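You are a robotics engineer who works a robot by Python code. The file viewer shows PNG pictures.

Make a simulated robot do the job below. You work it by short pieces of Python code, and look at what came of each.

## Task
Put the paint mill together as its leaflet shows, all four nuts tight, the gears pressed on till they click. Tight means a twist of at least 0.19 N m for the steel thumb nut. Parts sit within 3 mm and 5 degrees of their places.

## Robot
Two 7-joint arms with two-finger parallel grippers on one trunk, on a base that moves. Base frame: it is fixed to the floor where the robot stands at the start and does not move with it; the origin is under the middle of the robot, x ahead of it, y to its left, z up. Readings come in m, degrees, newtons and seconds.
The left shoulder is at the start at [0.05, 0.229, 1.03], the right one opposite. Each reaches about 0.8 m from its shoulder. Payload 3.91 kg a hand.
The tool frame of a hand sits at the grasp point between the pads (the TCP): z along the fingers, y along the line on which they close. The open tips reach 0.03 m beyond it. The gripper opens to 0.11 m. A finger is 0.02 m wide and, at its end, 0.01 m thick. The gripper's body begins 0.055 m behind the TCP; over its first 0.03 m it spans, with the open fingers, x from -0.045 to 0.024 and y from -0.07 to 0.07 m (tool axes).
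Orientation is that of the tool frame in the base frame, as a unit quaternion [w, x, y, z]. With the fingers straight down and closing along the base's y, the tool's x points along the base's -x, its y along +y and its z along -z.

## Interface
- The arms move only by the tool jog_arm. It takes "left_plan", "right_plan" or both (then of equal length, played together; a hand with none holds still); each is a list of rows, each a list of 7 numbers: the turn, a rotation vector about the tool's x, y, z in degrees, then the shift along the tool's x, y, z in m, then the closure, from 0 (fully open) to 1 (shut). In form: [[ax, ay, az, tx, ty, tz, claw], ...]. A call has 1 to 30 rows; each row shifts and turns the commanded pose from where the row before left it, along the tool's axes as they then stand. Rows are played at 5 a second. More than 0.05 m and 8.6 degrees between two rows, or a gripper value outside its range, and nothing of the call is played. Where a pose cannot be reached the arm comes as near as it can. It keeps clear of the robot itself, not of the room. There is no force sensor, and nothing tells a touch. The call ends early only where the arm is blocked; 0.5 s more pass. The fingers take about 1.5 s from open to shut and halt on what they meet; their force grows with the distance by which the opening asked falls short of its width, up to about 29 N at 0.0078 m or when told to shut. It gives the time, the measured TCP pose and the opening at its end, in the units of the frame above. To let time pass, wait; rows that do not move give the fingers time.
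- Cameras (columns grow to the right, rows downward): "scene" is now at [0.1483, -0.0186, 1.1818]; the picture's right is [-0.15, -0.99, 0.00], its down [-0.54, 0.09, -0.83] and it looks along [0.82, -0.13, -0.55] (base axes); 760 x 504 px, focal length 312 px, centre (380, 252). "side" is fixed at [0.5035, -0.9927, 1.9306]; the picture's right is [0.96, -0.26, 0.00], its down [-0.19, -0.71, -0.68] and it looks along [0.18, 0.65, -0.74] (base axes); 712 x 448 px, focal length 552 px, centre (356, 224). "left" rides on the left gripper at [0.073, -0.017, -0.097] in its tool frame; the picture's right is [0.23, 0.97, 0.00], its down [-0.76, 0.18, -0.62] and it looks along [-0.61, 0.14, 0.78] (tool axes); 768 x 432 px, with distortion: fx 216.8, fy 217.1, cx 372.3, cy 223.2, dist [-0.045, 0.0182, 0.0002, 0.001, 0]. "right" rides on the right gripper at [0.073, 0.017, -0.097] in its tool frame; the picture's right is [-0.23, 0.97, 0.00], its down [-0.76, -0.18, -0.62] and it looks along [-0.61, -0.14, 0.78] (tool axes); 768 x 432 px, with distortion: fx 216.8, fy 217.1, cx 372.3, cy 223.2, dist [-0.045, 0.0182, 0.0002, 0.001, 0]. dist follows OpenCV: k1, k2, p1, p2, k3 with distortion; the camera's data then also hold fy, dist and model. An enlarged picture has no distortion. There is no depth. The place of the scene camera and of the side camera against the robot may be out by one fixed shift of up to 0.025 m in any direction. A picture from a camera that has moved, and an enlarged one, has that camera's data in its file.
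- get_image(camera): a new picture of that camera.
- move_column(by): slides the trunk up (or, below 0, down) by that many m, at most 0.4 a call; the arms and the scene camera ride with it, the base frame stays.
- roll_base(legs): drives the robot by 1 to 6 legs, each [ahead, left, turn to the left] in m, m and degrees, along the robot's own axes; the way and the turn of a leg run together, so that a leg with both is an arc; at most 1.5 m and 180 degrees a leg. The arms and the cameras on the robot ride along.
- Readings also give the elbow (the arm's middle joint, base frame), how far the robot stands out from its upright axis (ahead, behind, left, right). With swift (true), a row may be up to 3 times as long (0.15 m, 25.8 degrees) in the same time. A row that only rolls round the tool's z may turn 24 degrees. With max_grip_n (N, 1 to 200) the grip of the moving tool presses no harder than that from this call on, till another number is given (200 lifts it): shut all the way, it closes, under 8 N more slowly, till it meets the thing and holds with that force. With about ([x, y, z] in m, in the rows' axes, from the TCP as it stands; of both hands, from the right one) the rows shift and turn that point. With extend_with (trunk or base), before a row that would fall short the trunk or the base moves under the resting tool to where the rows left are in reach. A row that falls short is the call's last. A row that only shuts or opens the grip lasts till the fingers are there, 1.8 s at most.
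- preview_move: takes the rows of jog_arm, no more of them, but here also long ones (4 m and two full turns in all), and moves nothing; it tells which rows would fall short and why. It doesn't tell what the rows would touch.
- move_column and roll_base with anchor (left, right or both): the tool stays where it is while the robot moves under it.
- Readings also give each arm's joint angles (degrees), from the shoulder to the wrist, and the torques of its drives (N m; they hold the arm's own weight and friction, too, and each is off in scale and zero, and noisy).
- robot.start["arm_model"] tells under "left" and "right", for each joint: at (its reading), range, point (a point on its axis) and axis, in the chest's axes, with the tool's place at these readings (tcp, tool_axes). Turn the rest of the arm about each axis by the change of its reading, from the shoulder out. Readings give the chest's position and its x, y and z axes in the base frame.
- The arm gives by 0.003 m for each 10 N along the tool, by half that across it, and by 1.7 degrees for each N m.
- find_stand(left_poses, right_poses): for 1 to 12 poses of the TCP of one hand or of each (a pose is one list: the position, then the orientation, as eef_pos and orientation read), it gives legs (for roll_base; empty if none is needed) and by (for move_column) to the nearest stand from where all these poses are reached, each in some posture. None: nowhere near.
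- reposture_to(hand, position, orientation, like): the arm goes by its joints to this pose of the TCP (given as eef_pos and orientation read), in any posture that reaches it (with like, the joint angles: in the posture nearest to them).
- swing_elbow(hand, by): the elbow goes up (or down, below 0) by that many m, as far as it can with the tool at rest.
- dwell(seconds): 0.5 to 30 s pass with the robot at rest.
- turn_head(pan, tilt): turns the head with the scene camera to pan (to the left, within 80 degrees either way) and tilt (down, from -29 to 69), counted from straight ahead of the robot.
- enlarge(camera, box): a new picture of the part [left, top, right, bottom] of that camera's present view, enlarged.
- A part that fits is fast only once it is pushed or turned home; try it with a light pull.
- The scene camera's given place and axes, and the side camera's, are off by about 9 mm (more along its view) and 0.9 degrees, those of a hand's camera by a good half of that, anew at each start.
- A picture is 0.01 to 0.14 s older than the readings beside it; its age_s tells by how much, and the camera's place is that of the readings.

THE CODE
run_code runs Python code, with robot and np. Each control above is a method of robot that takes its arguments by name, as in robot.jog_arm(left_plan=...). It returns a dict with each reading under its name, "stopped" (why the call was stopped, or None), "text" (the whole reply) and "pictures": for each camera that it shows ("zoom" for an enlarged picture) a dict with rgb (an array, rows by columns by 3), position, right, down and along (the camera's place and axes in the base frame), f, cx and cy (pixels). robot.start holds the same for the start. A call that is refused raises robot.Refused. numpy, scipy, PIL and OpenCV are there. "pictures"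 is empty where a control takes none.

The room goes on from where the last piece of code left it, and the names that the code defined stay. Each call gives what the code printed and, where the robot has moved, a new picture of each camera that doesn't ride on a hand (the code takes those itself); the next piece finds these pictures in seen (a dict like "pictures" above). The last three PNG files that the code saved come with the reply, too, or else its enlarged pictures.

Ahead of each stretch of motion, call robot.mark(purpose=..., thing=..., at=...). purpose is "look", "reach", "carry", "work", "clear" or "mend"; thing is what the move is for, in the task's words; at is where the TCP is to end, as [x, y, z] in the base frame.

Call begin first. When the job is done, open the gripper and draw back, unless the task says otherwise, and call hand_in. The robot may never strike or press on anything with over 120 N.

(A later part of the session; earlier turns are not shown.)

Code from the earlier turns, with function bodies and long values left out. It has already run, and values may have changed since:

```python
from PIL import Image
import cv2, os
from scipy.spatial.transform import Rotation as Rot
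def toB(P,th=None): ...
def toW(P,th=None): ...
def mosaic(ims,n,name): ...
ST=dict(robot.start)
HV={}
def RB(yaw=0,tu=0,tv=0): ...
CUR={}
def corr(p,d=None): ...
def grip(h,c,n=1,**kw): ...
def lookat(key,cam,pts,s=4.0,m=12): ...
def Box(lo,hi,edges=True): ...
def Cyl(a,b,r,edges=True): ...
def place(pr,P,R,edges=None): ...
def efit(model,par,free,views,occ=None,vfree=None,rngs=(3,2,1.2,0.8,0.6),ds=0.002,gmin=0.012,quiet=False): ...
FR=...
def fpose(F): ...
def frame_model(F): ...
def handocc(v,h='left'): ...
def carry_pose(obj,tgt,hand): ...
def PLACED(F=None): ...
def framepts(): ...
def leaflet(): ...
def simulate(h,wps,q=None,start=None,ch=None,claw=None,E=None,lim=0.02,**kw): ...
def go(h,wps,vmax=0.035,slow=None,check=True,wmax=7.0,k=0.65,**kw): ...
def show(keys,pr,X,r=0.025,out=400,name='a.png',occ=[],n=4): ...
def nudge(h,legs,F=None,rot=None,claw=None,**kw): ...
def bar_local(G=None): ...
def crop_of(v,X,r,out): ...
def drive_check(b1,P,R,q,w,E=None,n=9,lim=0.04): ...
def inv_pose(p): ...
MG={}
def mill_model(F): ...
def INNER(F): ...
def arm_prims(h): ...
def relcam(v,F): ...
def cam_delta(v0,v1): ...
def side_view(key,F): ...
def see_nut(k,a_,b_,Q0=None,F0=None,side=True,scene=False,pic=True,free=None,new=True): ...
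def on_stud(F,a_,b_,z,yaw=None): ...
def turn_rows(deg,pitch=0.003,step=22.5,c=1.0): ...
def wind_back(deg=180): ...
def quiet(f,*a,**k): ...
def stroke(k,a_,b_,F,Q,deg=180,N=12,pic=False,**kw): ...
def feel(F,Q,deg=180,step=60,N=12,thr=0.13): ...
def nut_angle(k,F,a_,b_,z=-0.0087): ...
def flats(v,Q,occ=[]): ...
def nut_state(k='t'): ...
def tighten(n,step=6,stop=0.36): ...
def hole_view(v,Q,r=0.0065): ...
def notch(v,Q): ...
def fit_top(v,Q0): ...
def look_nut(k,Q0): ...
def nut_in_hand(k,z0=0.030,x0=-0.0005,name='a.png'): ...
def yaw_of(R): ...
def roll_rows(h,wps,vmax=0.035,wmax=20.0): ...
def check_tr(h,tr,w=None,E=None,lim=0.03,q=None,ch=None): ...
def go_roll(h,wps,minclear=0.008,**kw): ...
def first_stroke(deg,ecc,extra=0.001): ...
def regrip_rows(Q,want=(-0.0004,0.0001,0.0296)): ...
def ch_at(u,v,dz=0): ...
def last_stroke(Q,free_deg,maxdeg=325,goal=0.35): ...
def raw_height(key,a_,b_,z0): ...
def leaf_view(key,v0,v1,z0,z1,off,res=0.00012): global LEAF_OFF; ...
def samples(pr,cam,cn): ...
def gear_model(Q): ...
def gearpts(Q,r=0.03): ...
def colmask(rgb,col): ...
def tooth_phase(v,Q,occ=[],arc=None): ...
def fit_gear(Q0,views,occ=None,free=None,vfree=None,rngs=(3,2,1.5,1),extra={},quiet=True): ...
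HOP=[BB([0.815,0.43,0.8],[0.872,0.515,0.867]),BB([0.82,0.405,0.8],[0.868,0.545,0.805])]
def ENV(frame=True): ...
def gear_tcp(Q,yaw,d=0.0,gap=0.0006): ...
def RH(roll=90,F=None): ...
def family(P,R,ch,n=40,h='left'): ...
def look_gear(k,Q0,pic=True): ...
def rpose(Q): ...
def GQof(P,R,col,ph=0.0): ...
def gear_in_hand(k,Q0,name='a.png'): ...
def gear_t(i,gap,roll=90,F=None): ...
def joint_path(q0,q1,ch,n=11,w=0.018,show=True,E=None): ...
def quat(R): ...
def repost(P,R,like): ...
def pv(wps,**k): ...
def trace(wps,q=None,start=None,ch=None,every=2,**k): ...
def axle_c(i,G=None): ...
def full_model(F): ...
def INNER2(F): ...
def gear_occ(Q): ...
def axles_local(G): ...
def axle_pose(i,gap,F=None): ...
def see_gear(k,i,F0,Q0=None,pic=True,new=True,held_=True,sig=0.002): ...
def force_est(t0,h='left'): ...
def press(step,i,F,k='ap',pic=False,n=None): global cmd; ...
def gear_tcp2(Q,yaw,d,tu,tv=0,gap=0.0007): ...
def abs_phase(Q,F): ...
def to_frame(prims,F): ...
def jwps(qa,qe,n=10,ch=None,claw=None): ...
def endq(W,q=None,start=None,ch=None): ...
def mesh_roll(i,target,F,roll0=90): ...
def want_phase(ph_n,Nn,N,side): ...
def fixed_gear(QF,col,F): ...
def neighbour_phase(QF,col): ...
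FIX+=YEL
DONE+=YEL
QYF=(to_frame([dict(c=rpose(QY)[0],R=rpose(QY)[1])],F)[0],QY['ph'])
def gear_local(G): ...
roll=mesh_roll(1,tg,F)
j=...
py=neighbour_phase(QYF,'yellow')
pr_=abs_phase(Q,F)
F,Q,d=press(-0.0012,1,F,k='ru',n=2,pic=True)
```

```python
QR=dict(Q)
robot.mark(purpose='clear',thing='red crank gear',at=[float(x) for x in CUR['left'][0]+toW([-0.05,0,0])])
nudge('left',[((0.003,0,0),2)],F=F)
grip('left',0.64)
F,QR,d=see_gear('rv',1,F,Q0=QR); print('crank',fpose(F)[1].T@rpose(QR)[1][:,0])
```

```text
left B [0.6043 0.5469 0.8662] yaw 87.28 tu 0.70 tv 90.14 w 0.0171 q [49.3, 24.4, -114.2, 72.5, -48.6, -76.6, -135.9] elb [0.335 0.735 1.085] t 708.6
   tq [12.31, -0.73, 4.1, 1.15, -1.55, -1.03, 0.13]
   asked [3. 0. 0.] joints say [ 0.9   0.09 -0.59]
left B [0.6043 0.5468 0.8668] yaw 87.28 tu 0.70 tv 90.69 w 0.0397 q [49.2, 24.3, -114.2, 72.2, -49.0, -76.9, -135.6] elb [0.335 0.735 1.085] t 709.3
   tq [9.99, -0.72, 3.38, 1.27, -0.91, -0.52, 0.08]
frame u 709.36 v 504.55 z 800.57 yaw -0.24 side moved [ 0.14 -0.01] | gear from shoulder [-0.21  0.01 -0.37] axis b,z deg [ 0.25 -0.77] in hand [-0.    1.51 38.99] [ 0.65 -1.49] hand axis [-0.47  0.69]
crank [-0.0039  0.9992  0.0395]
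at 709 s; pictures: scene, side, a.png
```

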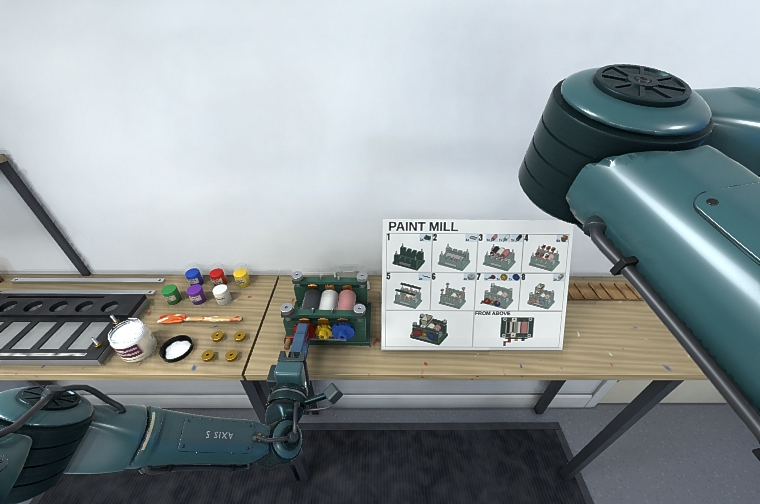

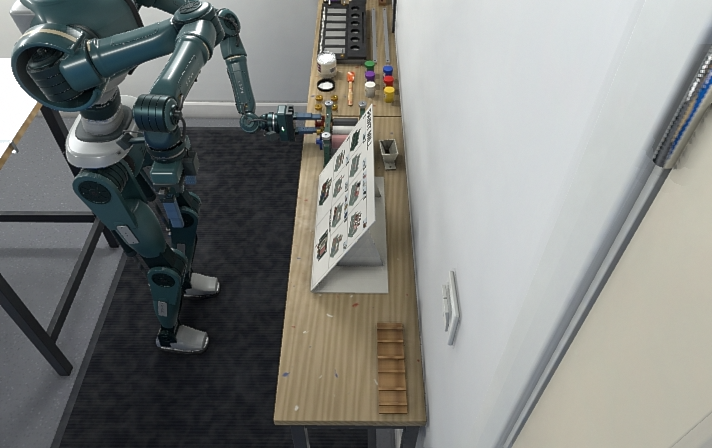

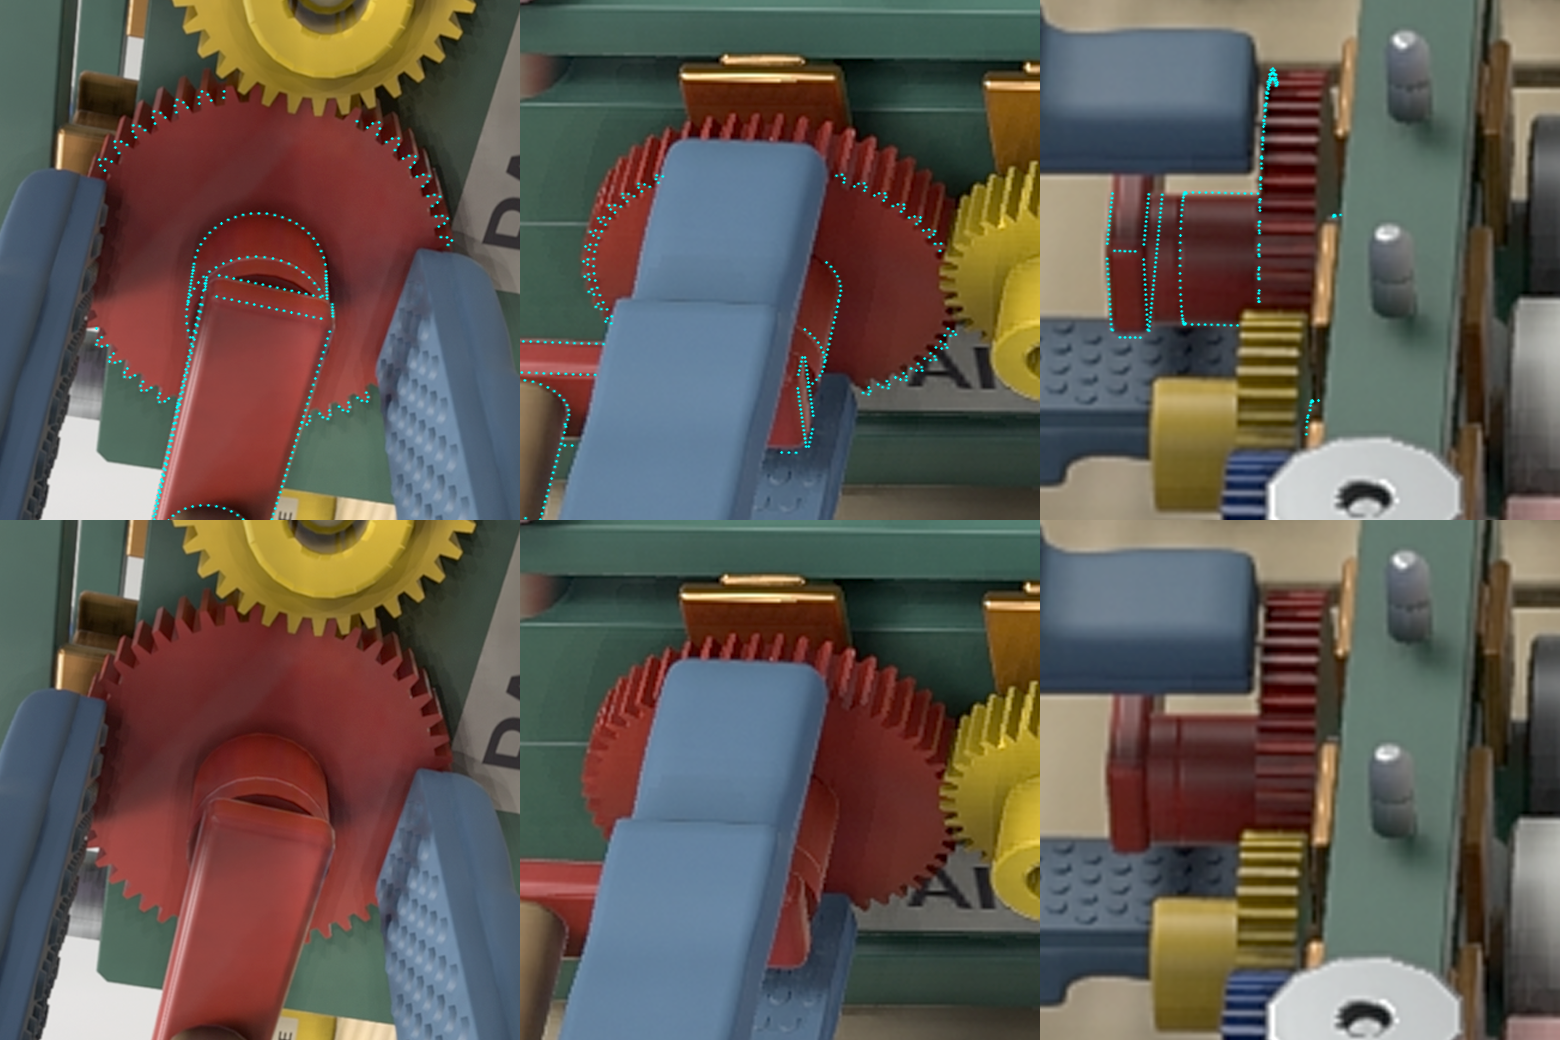

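```python
RED=to_frame(gear_occ(QR),F); FIX+=RED; DONE+=RED; QRF=(to_frame([dict(c=rpose(QR)[0],R=rpose(QR)[1])],F)[0],QR['ph'])
hp=[toW([0.843+a,0.475+b,0.799+c]) for a in(-0.03,0.03) for b in(-0.07,0.07) for c in(0,0.07)]
lookat('Dhp','side',hp,6,m=2)
C=toW([0.843,0.475,0.83]); ims=[]
for k in ['Dhp','Sback','Dback','Hhop','S39']:
    try:
        vv=corr(HV[k]); print(k,toB(vv['position']).round(3),vv['rgb'].shape); ims.append(Image.fromarray(crop_of(vv,C,0.085,600)['rgb']))
    except Exception as e: print(k,e)
mosaic(ims,3,'a.png'); print(HOP)
print([k for k in HV][:400])
```

```text
Dhp [ 0.759 -0.836  1.932] (448, 712, 3)
Sback [0.473 0.455 1.421] (503, 824, 3)
Dback [ 0.759 -0.836  1.932] (524, 711, 3)
Hhop [0.778 0.542 0.97 ] (907, 1392, 3)
S39 [0.44  0.431 1.417] (1035, 1255, 3)
[{'t': 'b', 'c': array([0.9391, 0.2299, 0.8335]), 'h': array([0.0285, 0.0425, 0.0335]), 'R': array([[ 0.9636,  0.2672,  0.    ],
       [-0.2672,  0.9636,  0.    ],
       [ 0.    ,  0.    ,  1.    ]]), 'e': False}, {'t': 'b', 'c': array([0.9402, 0.2322, 0.8025]), 'h': array([0.024 , 0.07  , 0.0025]), 'R': array([[ 0.9636,  0.2672,  0.    ],
       [-0.2672,  0.9636,  0.    ],
       [ 0.    ,  0.    ,  1.    ]]), 'e': False}]
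['L1', 'sc2', 'side', 'L2', 'L2f', 'L3', 'L4', 'sc3', 'L5', 'L6', 'sc4', 'L7', 'L8', 'L9', 'sc5', 'L10', 'sc6', 'L11', 'L12', 'sc7', 'L13', 'sc8', 'L14', 'sc9', 'L15', 'L16', 'sc10', 'L17', 'sc11', 'L18', 'L19', 'sc12', 'L20', 'sc13', 'L21', 'H22', 'S22', 'H22w', 'H23', 'S23', 'H24', 'S24', 'hand_side', 'S25', 'Hb', 'H26', 'S26', 'H27', 'S27', 'S28', 'H29', 'S29', 'H30', 'S30', 'S31', 'H32', 'S32', 'H33', 'S33', 'L34', 'S34', 'side_a', 'side_b', 'side_c', 'side_d', 'S35', 'Hc', 'H36', 'S36', 'H37', 'S37', 'S38', 'S39', 'H40', 'S40', 'H41', 'S41', 'S42', 'H43', 'S43', 'Hz', 'H44', 'S44', 'H45', 'S45', 'S46', 'H46', 'Hb1a', 'Sb1a', 'Hb1b', 'Sb1b', 'Hb1c', 'Sb1c', 'Sb1d', 'Hb1d', 'scN', 'sideN', 'Hn4', 'Hrow', 'Srow', 'Hn4b', 'Hn4c', 'Sn0', 'Hn1', 'Hzn1', 'Sn1', 'Dn1', 'Dn1w', 'Hn2', 'Hzn2', 'Dn2', 'Hn3', 'Hzn3', 'Dn3', 'Hzn4', 'Dn4', 'Hn5', 'Hzn5', 'Dn5', 'Hn6', 'Hzn6', 'Dn6', 'Hn7', 'Hzn7', 'Dn7', 'Hn8', 'Hzn8', 'Dn8', 'Hnx', 'Hznx', 'Dnx', 'Hzt0', 'Hzt1', 'Hzt2', 'Hzt', 'Snx', 'Hyg', 'Hst', 'Hn3c', 'Hm1', 'Hzm1', 'Dm1', 'Hm2', 'Hzm2', 'Dm2', 'Sm2', 'Hm3', 'Hzm3', 'Dm3', 'Sm3', 'Hm4', 'Hzm4', 'Dm4', 'Sm4', 'Hmx', 'Hzmx', 'Dmx', 'Smx', 'Sback', 'Sfull', 'Dback', 'side_e', 'Hl', 'Habove', 'Hdone', 'Sabove', 'side_f', 'Hn2b', 'Hn2c', 'Hf1', 'Hzf1', 'Df1', 'Sf1', 'Hf2', 'Hzf2', 'Df2', 'Sf2', 'Hf3', 'Hzf3', 'Df3', 'Sf3', 'Hf4', 'Hzf4', 'Df4', 'Sf4', 'Hfx', 'Hzfx', 'Dfx', 'Sfx', 'Srg', 'Drg', 'Hl2', 'Hn1b', 'Hn1c', 'Hg1', 'Hzg1', 'Dg1', 'Sg1', 'Hg2', 'Hzg2', 'Dg2', 'Sg2', 'Hg3', 'Hzg3', 'Dg3', 'Sg3', 'Hg4', 'Hzg4', 'Dg4', 'Sg4', 'Hgx', 'Hzgx', 'Dgx', 'Sgx', 'Hgb1', 'Hhop', 'Saxles', 'Daxles', 'Hgb2', 'Ha1', 'Sa1', 'Da1', 'Ha2', 'Sa2', 'Da2', 'Ha3', 'Sa3', 'Da3', 'Hap', 'Sap', 'Dap', 'Hbl', 'Sbl', 'Dbl', 'Hgy1', 'Hgy2', 'Hgy3', 'Hgy4', 'Hya', 'Sya', 'Dya', 'Hyb', 'Syb', 'Dyb', 'Hyc',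 'Syc', 'Dyc', 'Hyd', 'Syd', 'Dyd', 'Hye', 'Sye', 'Dye', 'Hyf', 'Syf', 'Dyf', 'Syg', 'Dyg', 'Hyh', 'Syh', 'Dyh', 'Hyi', 'Syi', 'Dyi', 'Hyj', 'Syj', 'Dyj', 'Hyk', 'Syk', 'Dyk', 'Hyl', 'Syl', 'Dyl', 'Hgr1', 'Sr1', 'Dr1', 'Hr1b', 'Hgr2', 'Hgr3', 'Hra', 'Sra', 'Dra', 'Hrb', 'Srb', 'Drb', 'Hrc', 'Src', 'Drc', 'Hrd', 'Srd', 'Drd', 'Hre', 'Sre', 'Dre', 'Hrf', 'Srf', 'Drf', 'Hrg', 'Hrh', 'Srh', 'Drh', 'Hri', 'Sri', 'Dri', 'Hrj', 'Srj', 'Drj', 'Hrk0', 'Srk0', 'Drk0', 'Hrk1', 'Srk1', 'Drk1', 'Hrk2', 'Srk2', 'Drk2', 'Hrl', 'Srl', 'Drl', 'Hrm', 'Srm', 'Drm', 'Hrn', 'Srn', 'Drn', 'Hro', 'Sro', 'Dro', 'Hrp', 'Srp', 'Drp', 'Hrq0', 'Srq0', 'Drq0', 'Hrq1', 'Srq1', 'Drq1', 'Hrq2', 'Srq2', 'Drq2', 'Hrr', 'Srr', 'Drr', 'Hrs', 'Srs', 'Drs', 'Hrt', 'Srt', 'Drt', 'Hru', 'Sru', 'Dru', 'Hrv', 'Srv', 'Drv', 'Dhp']
at 709 s; pictures: a.png
```

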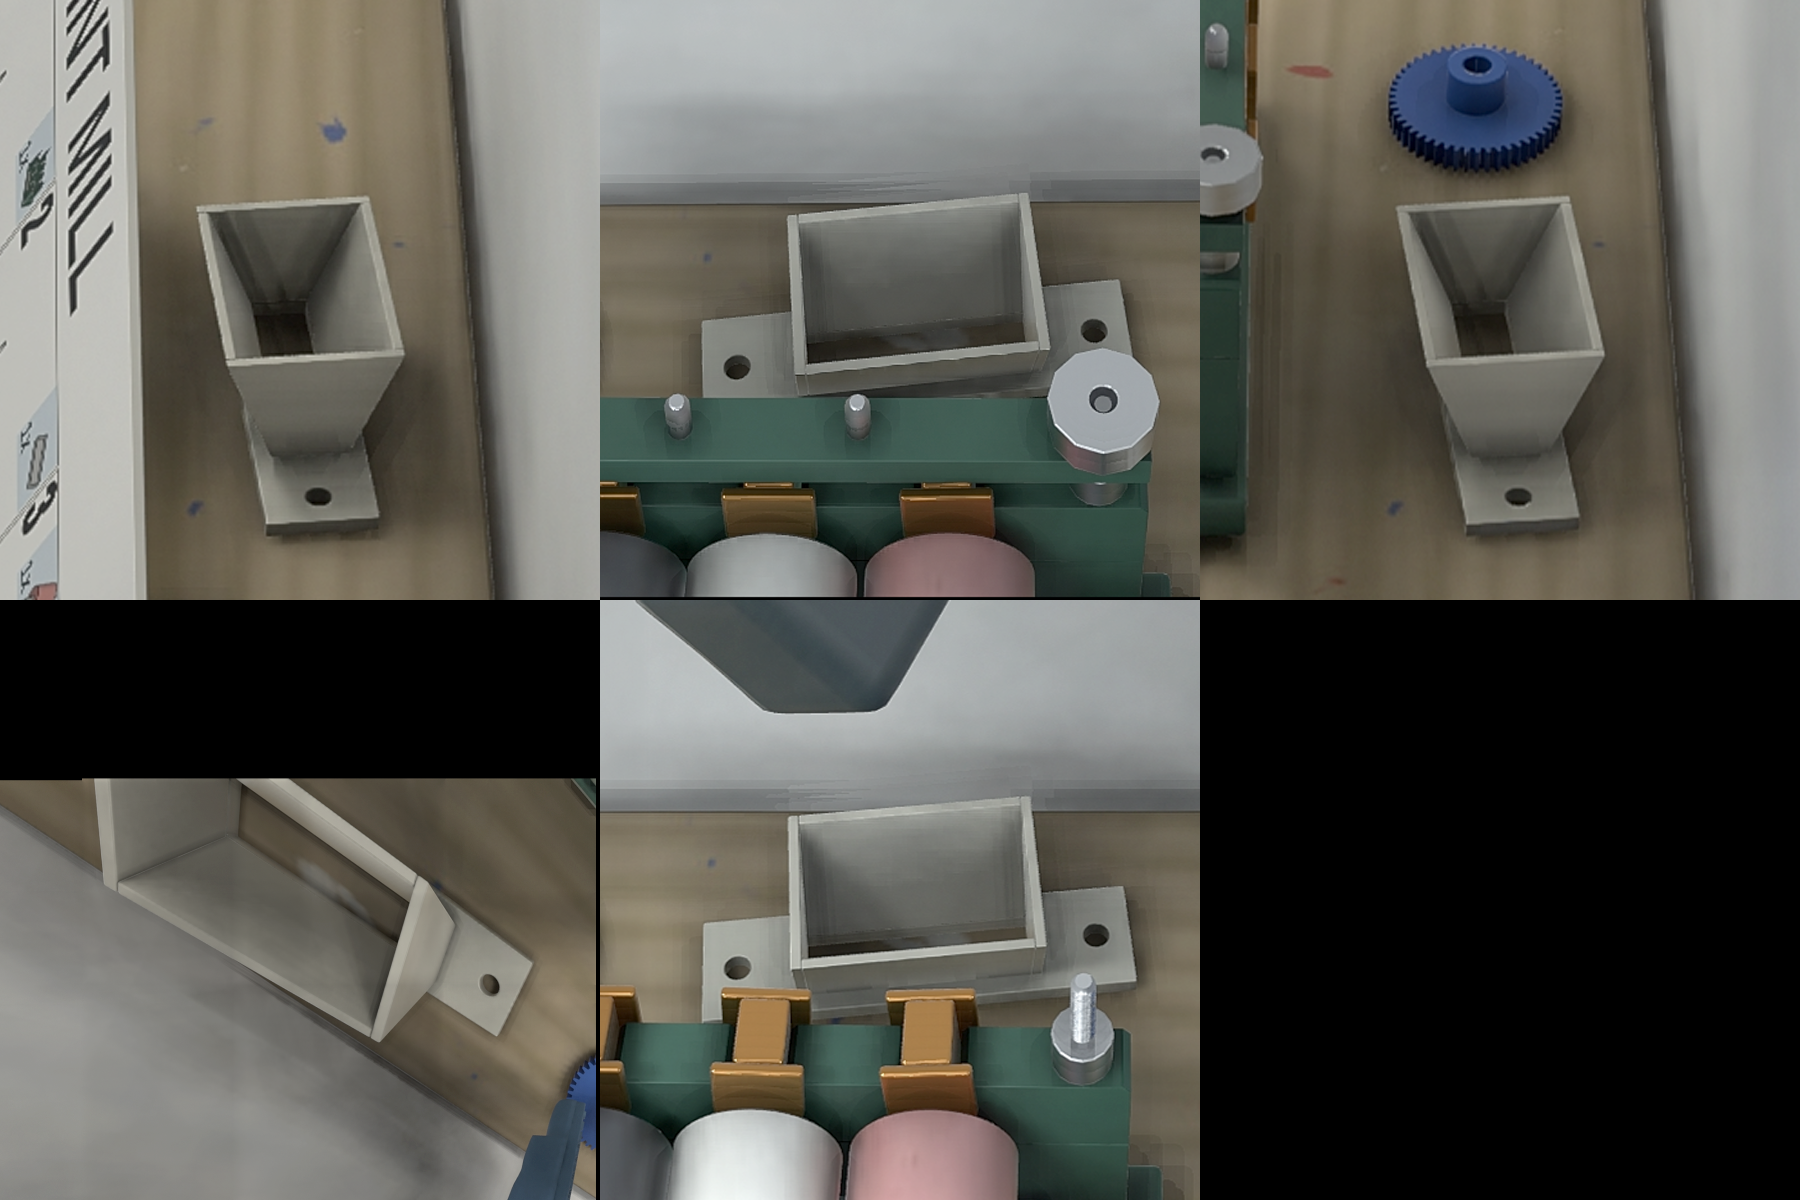

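```python
cs={k:crop_of(corr(HV[k]),C,0.085,600) for k in ['Dhp','Sback','S39','Hhop']}
def tri(obs):
    A=np.zeros((3,3)); b=np.zeros(3)
    for k,(x,y) in obs.items():
        v=cs[k]; d=v['along']+v['right']*(x-v['cx'])/v['f']+v['down']*(y-v['cy'])/v['f']; d/=np.linalg.norm(d); M=np.eye(3)-np.outer(d,d); A+=M; b+=M@v['position']
    return toB(np.linalg.solve(A,b))
pts={'tFL':{'Dhp':(198,208),'Sback':(196,376)},'tBL':{'Dhp':(369,198),'Sback':(188,216)},'tFR':{'Dhp':(227,361),'Sback':(449,349)},'tBR':{'Dhp':(404,352),'Sback':(427,194)},'hR':{'Dhp':(318,496),'Sback':(494,331)},'pBR':{'Dhp':(378,517),'Sback':(520,281)},'pFR':{'Dhp':(266,524),'S39':(537,381)}}
for k,o in pts.items(): print(k,tri(o).round(4))
```

```text
tFL [0.8141 0.5023 0.8407]
tBL [0.8633 0.5075 0.8405]
tFR [0.8207 0.4337 0.8424]
tBR [0.87   0.4389 0.8415]
hR [0.8474 0.419  0.8062]
pBR [0.8639 0.4106 0.8059]
pFR [0.8326 0.4074 0.8061]
at 709 s; pictures: none, as the robot has not moved
```

```python
HG=dict(pl=0.0625,pw=0.016,pt=0.005,hx=0.052,hr=0.0036,tl=0.0345,tw=0.0248,H=0.041,bw=0.011,wt=0.0025)
def hopper_local(G):
    pr=[Box([-G['pl'],-G['pw'],0],[G['pl'],G['pw'],G['pt']])]; H=G['H']; wt=G['wt']
    for g in(-1,1):
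        pr.append(Cyl([g*G['hx'],0,G['pt']-0.00005],[g*G['hx'],0,G['pt']+0.00005],G['hr']))
        a=np.array([0,g*G['bw'],G['pt']]); b=np.array([0,g*G['tw'],H]); t=(b-a)/np.linalg.norm(b-a); n=np.array([0,g*t[2],-g*t[1]])
        pr.append(dict(t='b',c=(a+b)/2-n*0.0002,h=np.array([G['tl'],0.0002,np.linalg.norm(b-a)/2]),R=np.stack([[g,0,0],n,t],1),e=True))
        pr.append(dict(t='b',c=(a+b)/2-n*wt/2,h=np.array([G['tl']-0.0003,wt/2-0.0003,np.linalg.norm(b-a)/2-0.0005]),R=np.stack([[g,0,0],n,t],1),e=False))
        pr.append(Box([g*(G['tl']-wt),-G['tw'],H-0.0001],[g*G['tl'],G['tw'],H]))
        for s in np.linspace(0,1,7)[:-1]:
            w=G['bw']+(G['tw']-G['bw'])*s; pr.append(Box([g*(G['tl']-wt+0.0002),-w,G['pt']+(H-G['pt'])*s],[g*(G['tl']-0.0002),w,G['pt']+(H-G['pt'])*(s+1/6)-0.0002],False))
    return pr
def hopper_model(Q): return place(hopper_local({**HG,**Q}),*rpose(Q))
QH=dict(u=0.8422,v=0.4707,z=0.8008,yaw=np.radians(95.8))
VH=[corr(HV[k]) for k in ['Dhp','Sback','S39','Hhop']]; fo=frame_model(FR)+PLACED()
ocH=[leaflet(),fo,frame_model(FR)+place(DONE[:30],*fpose(FR),False),handocc(VH[3])]
Q1,V=efit(hopper_model,dict(QH,**HG),dict(u=.002,v=.002,z=.0005,yaw=.02),VH,ocH,{i:(0.001,0.002) for i in range(4)},rngs=(3,2,1.5),ds=0.0012)
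Q1,V=efit(hopper_model,Q1,dict(u=.002,v=.002,z=.0005,yaw=.02,pl=.002,pw=.002,pt=.002,hx=.001,hr=.001,tl=.002,tw=.002,H=.003,bw=.003,wt=.001),V,ocH,{i:(0.001,0.002) for i in range(4)},rngs=(2,1.5,1,0.7,0.5,0.5),ds=0.0012)
ims=[]
for vv,o_ in zip(V,ocH):
    show([vv],hopper_model(Q1),rpose(Q1)[0]+[0,0,0.02],r=0.07,out=800,name='t.png',occ=o_); ims.append(Image.open('t.png').copy())
os.remove('t.png'); mosaic(ims,2,'a.png')
```

```text
u 841.53±0.95  v 469.78±0.95  z 800.56±0.46  yaw 1675.68±0.98 | n [955, 1021, 1068, 793] med mm 0.283
  view 0 [-0.04  0.02  0.  ] [-0.02  3.46 -1.51]
  view 1 [ 0.01  0.11 -0.02] [ 0.09 -0.4   1.34]
  view 2 [ 0.03  0.11 -0.03] [ 0.73 -0.61  0.51]
  view 3 [0.04 0.07 0.04] [-0.14 -1.54  3.52]
u 841.91±0.99  v 469.83±0.98  z 800.68±0.47  yaw 1675.02±0.97  pl 62.01±0.11  pw 15.97±0.06  pt 4.10±0.22  hx 51.98±0.11  hr 3.59±0.06  tl 34.94±0.06  tw 25.00±0.05  H 39.10±0.21  bw 10.81±0.09  wt 2.92±0.05 | n [939, 1017, 1062, 757] med mm 0.102
  view 0 [-0.02 -0.01  0.01] [ 0.21 -0.44 -0.75]
  view 1 [-0.    0.01 -0.02] [-0.47  0.11  0.14]
  view 2 [ 0.    0.01 -0.01] [-0.63 -0.02  0.31]
  view 3 [-0.03  0.02  0.02] [ 0.51  0.3  -1.57]
at 709 s; pictures: a.png
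```

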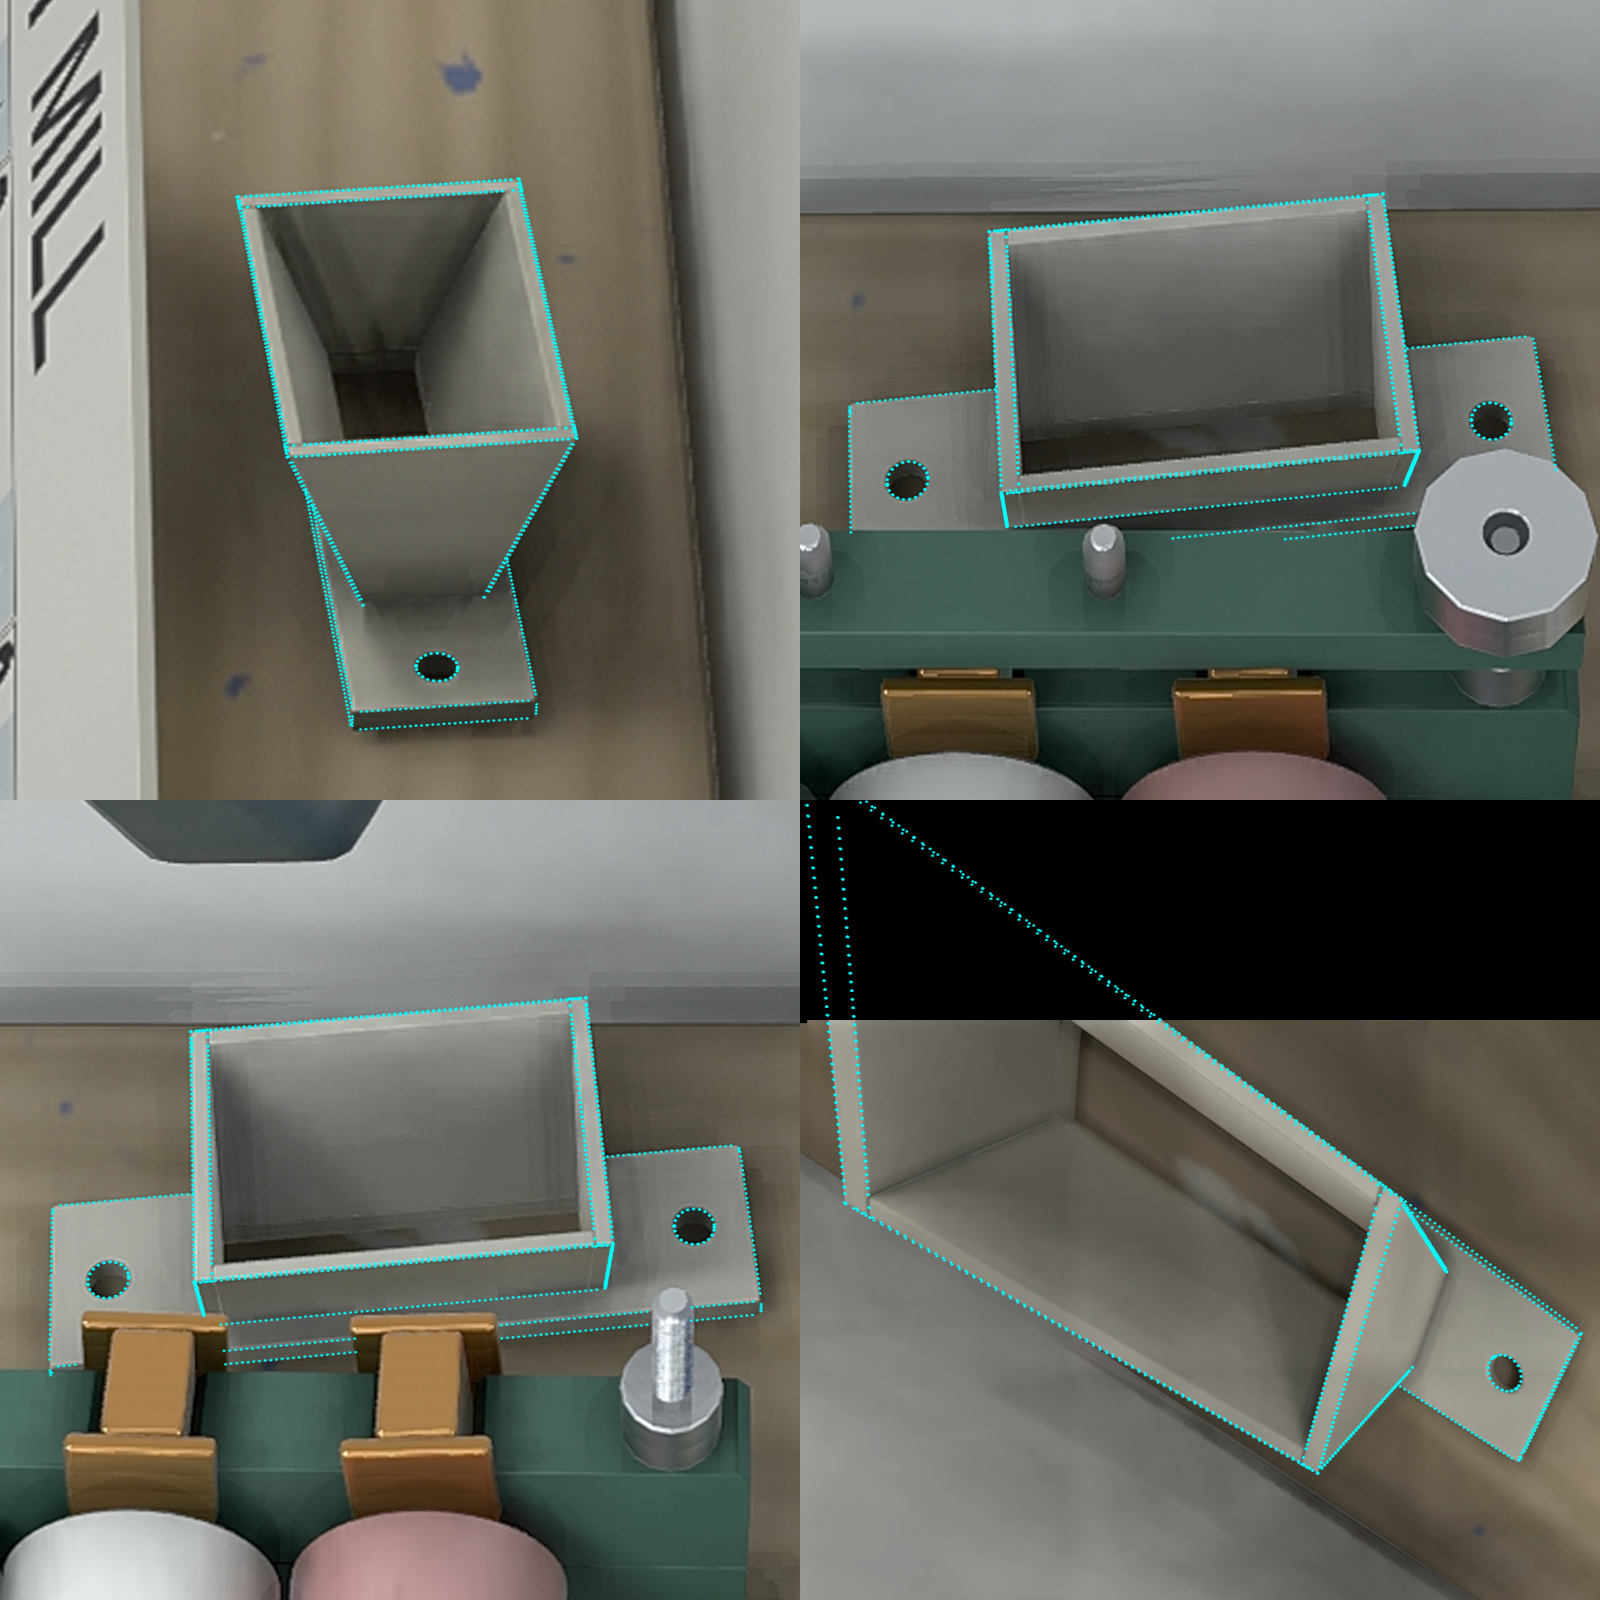

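```python
HG.update({k:Q1[k] for k in HG}); QH={k:Q1[k] for k in('u','v','z','yaw')}; QH['z']=0.7997
HOPOLD=list(HOP); HOP.clear()
def hop_tcp(Q,tip=0.018): return toW([Q['u'],Q['v'],Q['z']+tip+0.03]),RB(np.degrees(Q['yaw'])-90)
def pins_pose(gap,F,flip=True):
    G={**MG,**F}; P,R=fpose(F); pk=np.array([FR['sa']+G['ka']-0.021*G['ky'],G['kb']+0.021,0]); pf=np.array([-FR['sa']+G['fa']-0.021*G['fy'],G['fb']+0.021,0]); c=(pk+pf)/2; a=np.arctan2(*(pk-pf)[[1,0]])
    return P+R@(c+[0,0,ZBAR+gap]),R@Rot.from_euler('z',a+(np.pi if flip else 0)).as_matrix()
print(bar_local()); ZBAR=0.1057
P0,R0=CUR['left']
e_=(toW([0.46,0.52,1.0]),RB(6))
W=[(P0+toW([-0.05,0,0.002]),R0,None),(toW([0.53,0.52,0.935]),RB(90,50,35),None),(*e_,None)]
q1,mj,em,n=endq(W); print(q1.round(0),mj,em,n); trace(W,every=50); print(pv(W))
for b in [(0.31,0.33),(0.33,0.37),(0.34,0.42)]:
    print(b); Pd,ch=drive_check(b,*e_,q1,0.09,lim=0.06)
    for tip in (0.018,0.023):
        P,R=hop_tcp(QH,tip)
        q2=simulate('left',[(toW([0.83,0.473,0.975]),R,None),(P+[0,0,0.05],R,None),(P,R,None)],q=q1,start=(Pd,e_[1]),ch=ch,claw=0.18,lim=0.03)
    Pt,Rt=carry_pose(rpose(QH),pins_pose(0,F),(P,R))
    simulate('left',[(P+[0,0,0.14],R,None),(Pt+toW([0.02,0,0.05]),Rt,None),(Pt,Rt,None)],q=q2,start=(P,R),ch=ch,claw=0.36,lim=0.04)
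```

```text
[{'t': 'b', 'c': array([0.   , 0.   , 0.005]), 'h': array([0.0079, 0.0899, 0.005 ]), 'R': array([[1., 0., 0.],
       [0., 1., 0.],
       [0., 0., 1.]]), 'e': True}, {'t': 'c', 'c': array([ 0.   , -0.078,  0.01 ]), 'h': array([0.0035, 0.0035, 0.    ]), 'R': array([[-1.,  0.,  0.],
       [ 0., -1.,  0.],
       [ 0.,  0.,  1.]]), 'e': True}, {'t': 'c', 'c': array([ 0.    , -0.021 ,  0.0152]), 'h': array([0.003 , 0.003 , 0.0053]), 'R': array([[-1.,  0.,  0.],
       [ 0., -1.,  0.],
       [ 0.,  0.,  1.]]), 'e': True}, {'t': 'c', 'c': array([0.   , 0.078, 0.01 ]), 'h': array([0.0035, 0.0035, 0.    ]), 'R': array([[-1.,  0.,  0.],
       [ 0., -1.,  0.],
       [ 0.,  0.,  1.]]), 'e': True}, {'t': 'c', 'c': array([0.    , 0.021 , 0.0152]), 'h': array([0.003 , 0.003 , 0.0053]), 'R': array([[-1.,  0.,  0.],
       [ 0., -1.,  0.],
       [ 0.,  0.,  1.]]), 'e': True}]
[ 114.   24. -137.  113.  -81.   49.  -97.] 14.396461524025824 1.3266608112849632e-05 23
   0 [  48.   26. -115.   77.  -50.  -80. -137.] 0.0 [0.582 0.547 0.867] [ 1.   -0.01  0.01]
   22 [ 114.   24. -137.  113.  -81.   49.  -97.] 0.0 [0.46 0.52 1.  ] [-0. -0. -1.]
{'fing-frame': 1, 'fing-table': 44}
(23, 'every row is in reach')
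(0.31, 0.33)
drive ends [0.6999 0.4535 1.    ] {'fing-leaflet': 23, 'body-leaflet': 45, 'fing-frame': 50}
sim rows 9 q [  83.   12. -133.   60.  -71.   48. -131.] elb [0.661 0.611 1.232] ikerr 0.0 limit margin 11 {'body-wall': 13, 'wrist-wall': 15, 'cam-frame': 17, 'fing-table': 19, 'fing-leaflet': 20, 'fore-wall': 28, 'body-leaflet': 30}
sim rows 9 q [  84.   13. -133.   61.  -71.   49. -131.] elb [0.661 0.613 1.236] ikerr 0.0 limit margin 11 {'body-wall': 13, 'wrist-wall': 15, 'fing-leaflet': 20, 'cam-frame': 22, 'fing-table': 24, 'fore-wall': 28, 'body-leaflet': 30}
sim rows 19 q [ 113.   31. -147.  112.  -85.   42.  -22.] elb [0.617 0.707 1.371] ikerr 0.0 limit margin 0 {'body-wall': 12, 'fing-frame': 14, 'wrist-wall': 15, 'fore-wall': 28, 'fing-wall': 35}
(0.33, 0.37)
drive ends [0.7199 0.4935 1.    ] {'fing-frame': 51, 'fing-leaflet': 56}
sim rows 8 q [  84.    9. -134.   64.  -73.   48. -123.] elb [0.684 0.632 1.236] ikerr 0.0 limit margin 11 {'body-wall': 13, 'wrist-wall': 15, 'cam-frame': 17, 'fing-table': 19, 'fore-wall': 28}
sim rows 8 q [  85.    9. -134.   65.  -73.   48. -123.] elb [0.685 0.634 1.24 ] ikerr 0.0 limit margin 11 {'body-wall': 13, 'wrist-wall': 15, 'cam-frame': 22, 'fing-table': 24, 'fore-wall': 28}
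sim rows 19 q [ 113.   23. -147.  115.  -86.   39.  -12.] elb [0.652 0.709 1.381] ikerr 0.0 limit margin 0 {'body-wall': 12, 'fing-frame': 14, 'wrist-wall': 15, 'fore-wall': 28, 'fing-wall': 35}
(0.34, 0.42)
drive ends [0.7299 0.5435 1.    ] {'fing-frame': 50}
sim rows 9 q [  83.    3. -133.   62.  -73.   49. -119.] elb [0.695 0.648 1.231] ikerr 0.0 limit margin 12 {'body-wall': 13, 'wrist-wall': 15, 'cam-frame': 17, 'fing-table': 19, 'fore-wall': 28}
sim rows 9 q [  84.    3. -133.   62.  -73.   49. -118.] elb [0.696 0.649 1.235] ikerr 0.0 limit margin 12 {'body-wall': 13, 'wrist-wall': 15, 'cam-frame': 22, 'fing-table': 24, 'fore-wall': 28}
sim rows 19 q [ 115.   11. -147.  114.  -81.   35.   -6.] elb [0.674 0.697 1.394] ikerr 0.0 limit margin 0 {'body-wall': 12, 'fing-frame': 14, 'wrist-wall': 15, 'fore-wall': 28, 'fing-wall': 35}
at 709 s; pictures: scene, side
```

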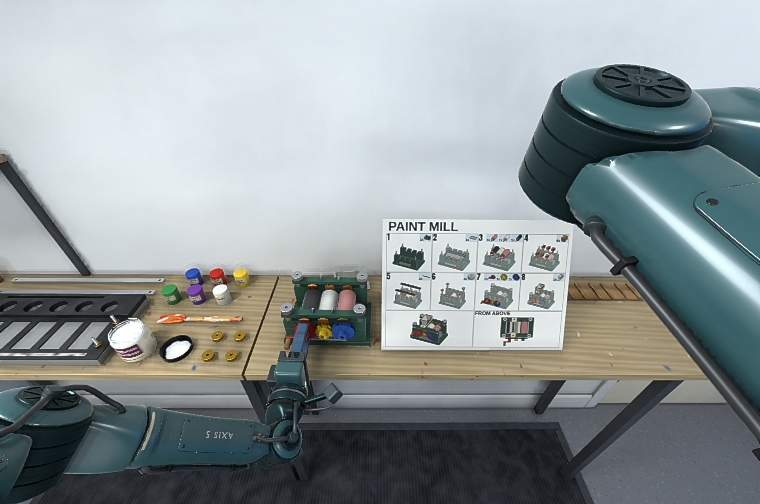

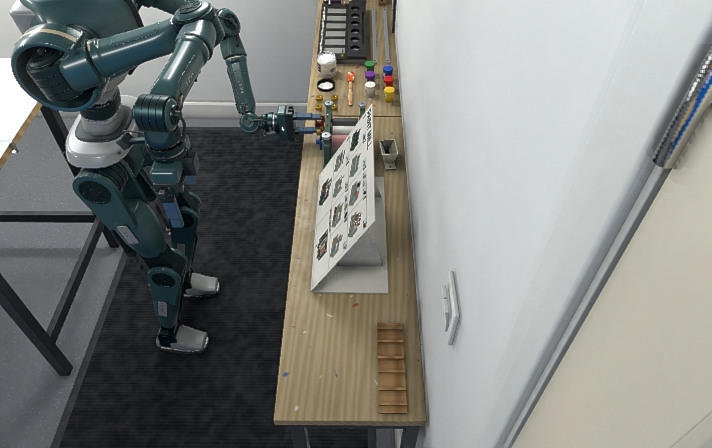

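```python
e_=(toW([0.46,0.52,0.99]),RB(6))
for mid in [(0.53,0.52,(90,50,40)),(0.53,0.52,(90,53,35)),(0.53,0.54,(90,52,33)),(0.53,0.52,(90,55,32)),(0.53,0.53,(90,55,30)),(0.53,0.52,(90,57,32))]:
    W=[(P0+toW([-0.05,0,0.002]),R0,None),(toW([mid[0],mid[1],0.935]),RB(*mid[2]),None),(*e_,None)]
    q1,mj,em,n=endq(W); print(mid,q1.round(0),round(mj),round(em,4),n,pv(W)[1][:40])
```

```text
(0.53, 0.52, (90, 50, 40)) [  93.   35. -114.  113.  -96.   69.  -96.] 16 0.0 22 every row is in reach
(0.53, 0.52, (90, 53, 35)) [  86.   37. -105.  113. -100.   76.  -97.] 25 0.0 23 every row is in reach
(0.53, 0.54, (90, 52, 33)) [  86.   37. -104.  113. -100.   76.  -97.] 22 0.0 23 every row is in reach
(0.53, 0.52, (90, 55, 32)) [  82.   38. -100.  113. -102.   79.  -98.] 24 0.0 23 every row is in reach
(0.53, 0.53, (90, 55, 30)) [  82.   38. -100.  113. -102.   79.  -98.] 26 0.0 24 every row is in reach
(0.53, 0.52, (90, 57, 32)) [  79.   38.  -96.  113. -103.   81.  -98.] 31 0.0 24 every row is in reach
at 709 s; pictures: scene, side
```

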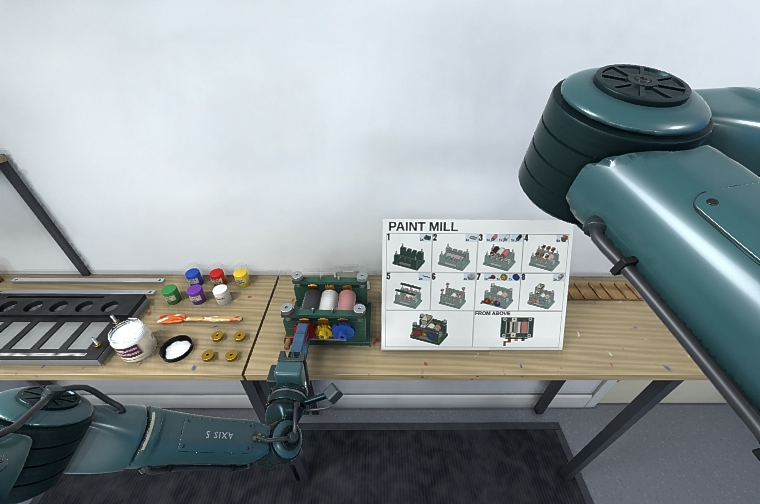

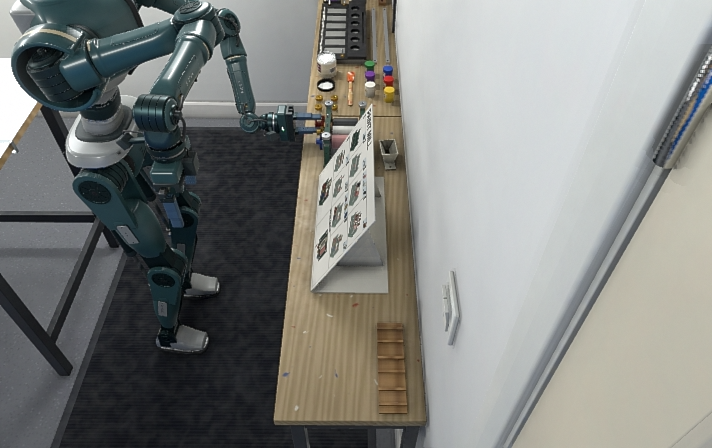

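```python
W=[(P0+toW([-0.052,0,0.0]),R0,None,0.02),(toW([0.53,0.53,0.935]),RB(90,51,37),None),(*e_,0.2)]
q1,mj,em,n=endq(W); print(q1.round(0),round(mj),round(em,4),n)
simulate('left',W,lim=0.04,wmax=8.2)
P,R=hop_tcp(QH,0.019)
robot.mark(purpose='clear',thing='red crank gear',at=[float(x) for x in e_[0]])
r=go('left',W,wmax=8.2)
if r and not r.get('stopped'):
    b=(0.33,0.385); Pd,ch=drive_check(b,*CUR['left'],ST['left_joint angles'],0.09,lim=0.06)
    q2=simulate('left',[(toW([0.83,0.473,0.97]),R,None),(P+[0,0,0.05],R,None),(P,R,None)],start=(Pd,CUR['left'][1]),ch=ch,claw=0.2,lim=0.03)
    Pt,Rt=carry_pose(rpose(QH),pins_pose(0,F),(P,R))
    simulate('left',[(P+[0,0,0.14],R,None),(Pt+toW([0.02,0,0.05]),Rt,None),(Pt,Rt,None)],q=q2,start=(P,R),ch=ch,claw=0.36,lim=0.04)
lookat('Sg3','scene',framepts()+gearpts(QR,0.035),6,m=4); lookat('Dg3','side',framepts()+gearpts(QR,0.035),6,m=2)
mosaic([Image.fromarray(HV['Sg3']['rgb']),Image.fromarray(HV['Dg3']['rgb'])],2,'a.png')
```

```text
[  88.   37. -107.  113.  -99.   74.  -97.] 27 0.0 24
sim rows 24 q [  88.   37. -107.  113.  -99.   74.  -97.] elb [0.378 0.796 1.265] ikerr 0.0 limit margin 26 {'fing-frame': 8, 'fing-table': 33}
left B [0.4617 0.5205 0.9906] yaw 5.78 tu -0.20 tv -0.06 w 0.0879 q [88.0, 36.6, -107.3, 112.3, -98.7, 73.8, -97.1] elb [0.38  0.796 1.266] t 714.9
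   tq [10.87, -0.27, 5.15, 0.61, 0.19, 0.01, -0.06]
   rows 24 err mm [1.68 0.51 0.57] deg [ 0.21  0.01 -0.22]
drive ends [0.7216 0.509  0.9906] {'fing-frame': 41}
sim rows 8 q [  72.   14. -108.   62.  -97.   62. -121.] elb [0.667 0.669 1.18 ] ikerr 0.0 limit margin 37 {'body-wall': 13, 'wrist-wall': 15, 'cam-frame': 18, 'fing-table': 20, 'fore-wall': 28}
sim rows 19 q [  83.   40. -109.  113. -105.   71.  -13.] elb [0.628 0.797 1.248] ikerr 0.0 limit margin 30 {'fing-frame': 10, 'body-wall': 12, 'wrist-wall': 15, 'fore-wall': 28, 'fing-wall': 35, 'cam-leaflet': 39}
at 715 s; pictures: scene, side, a.png
```

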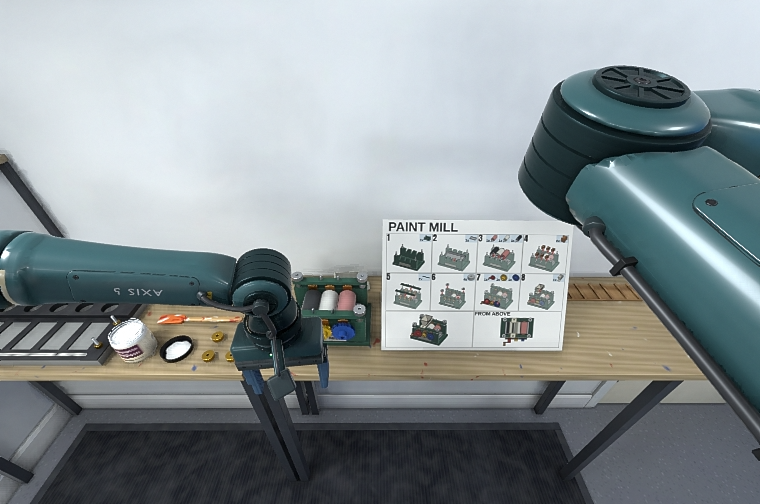

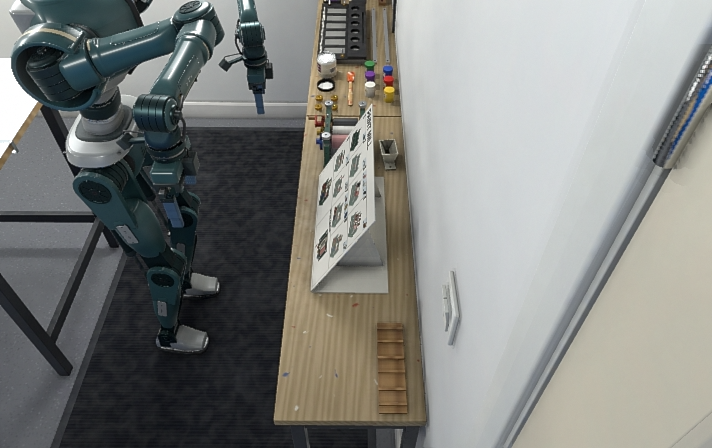

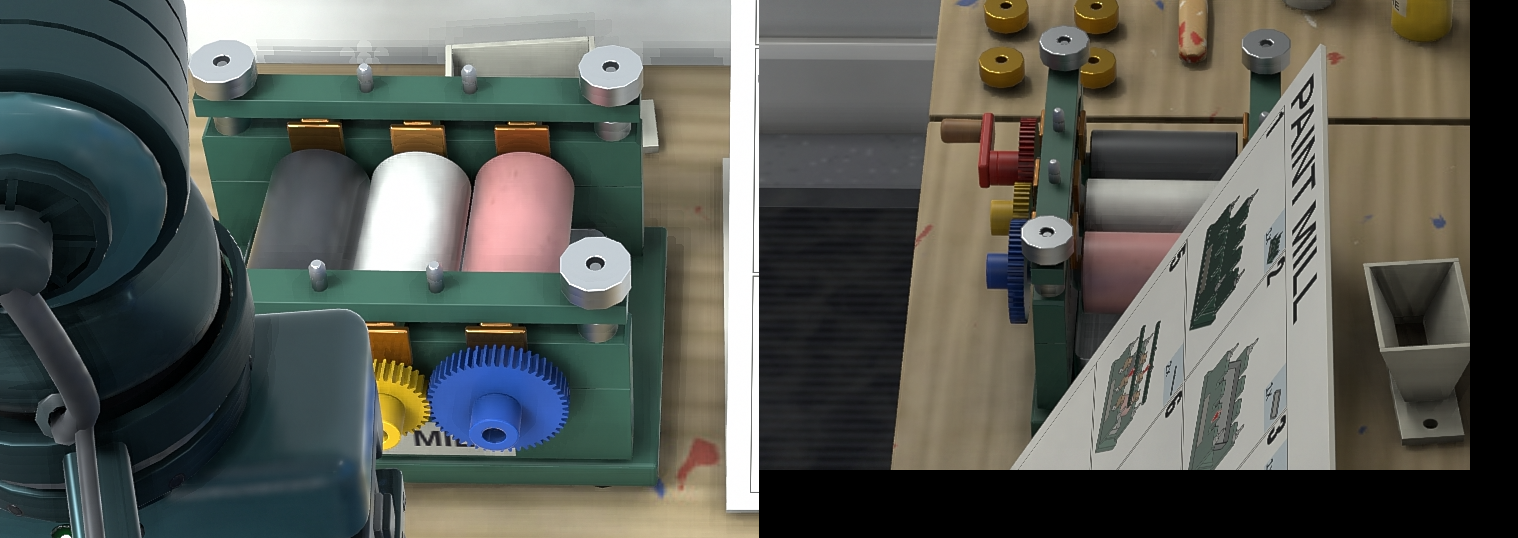

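```python
ims=[]
for box in ([520,268,566,314],[398,308,462,350],[486,308,550,350],[474,268,522,314]):
    p=robot.enlarge(camera='scene',box=box)['pictures']['zoom']; im=Image.fromarray(p['rgb']); s=700/max(im.size); ims.append(im.resize((int(im.size[0]*s),int(im.size[1]*s)),Image.LANCZOS))
mosaic(ims,2,'a.png')
print([k for k in HV if k.startswith('L')], [HV[k]['rgb'].shape for k in ('L1','L2','L3')])
```

```text
['L1', 'L2', 'L2f', 'L3', 'L4', 'L5', 'L6', 'L7', 'L8', 'L9', 'L10', 'L11', 'L12', 'L13', 'L14', 'L15', 'L16', 'L17', 'L18', 'L19', 'L20', 'L21', 'L34'] [(1323, 2617, 3), (898, 1725, 3), (804, 1090, 3)]
at 715 s; pictures: a.png
```

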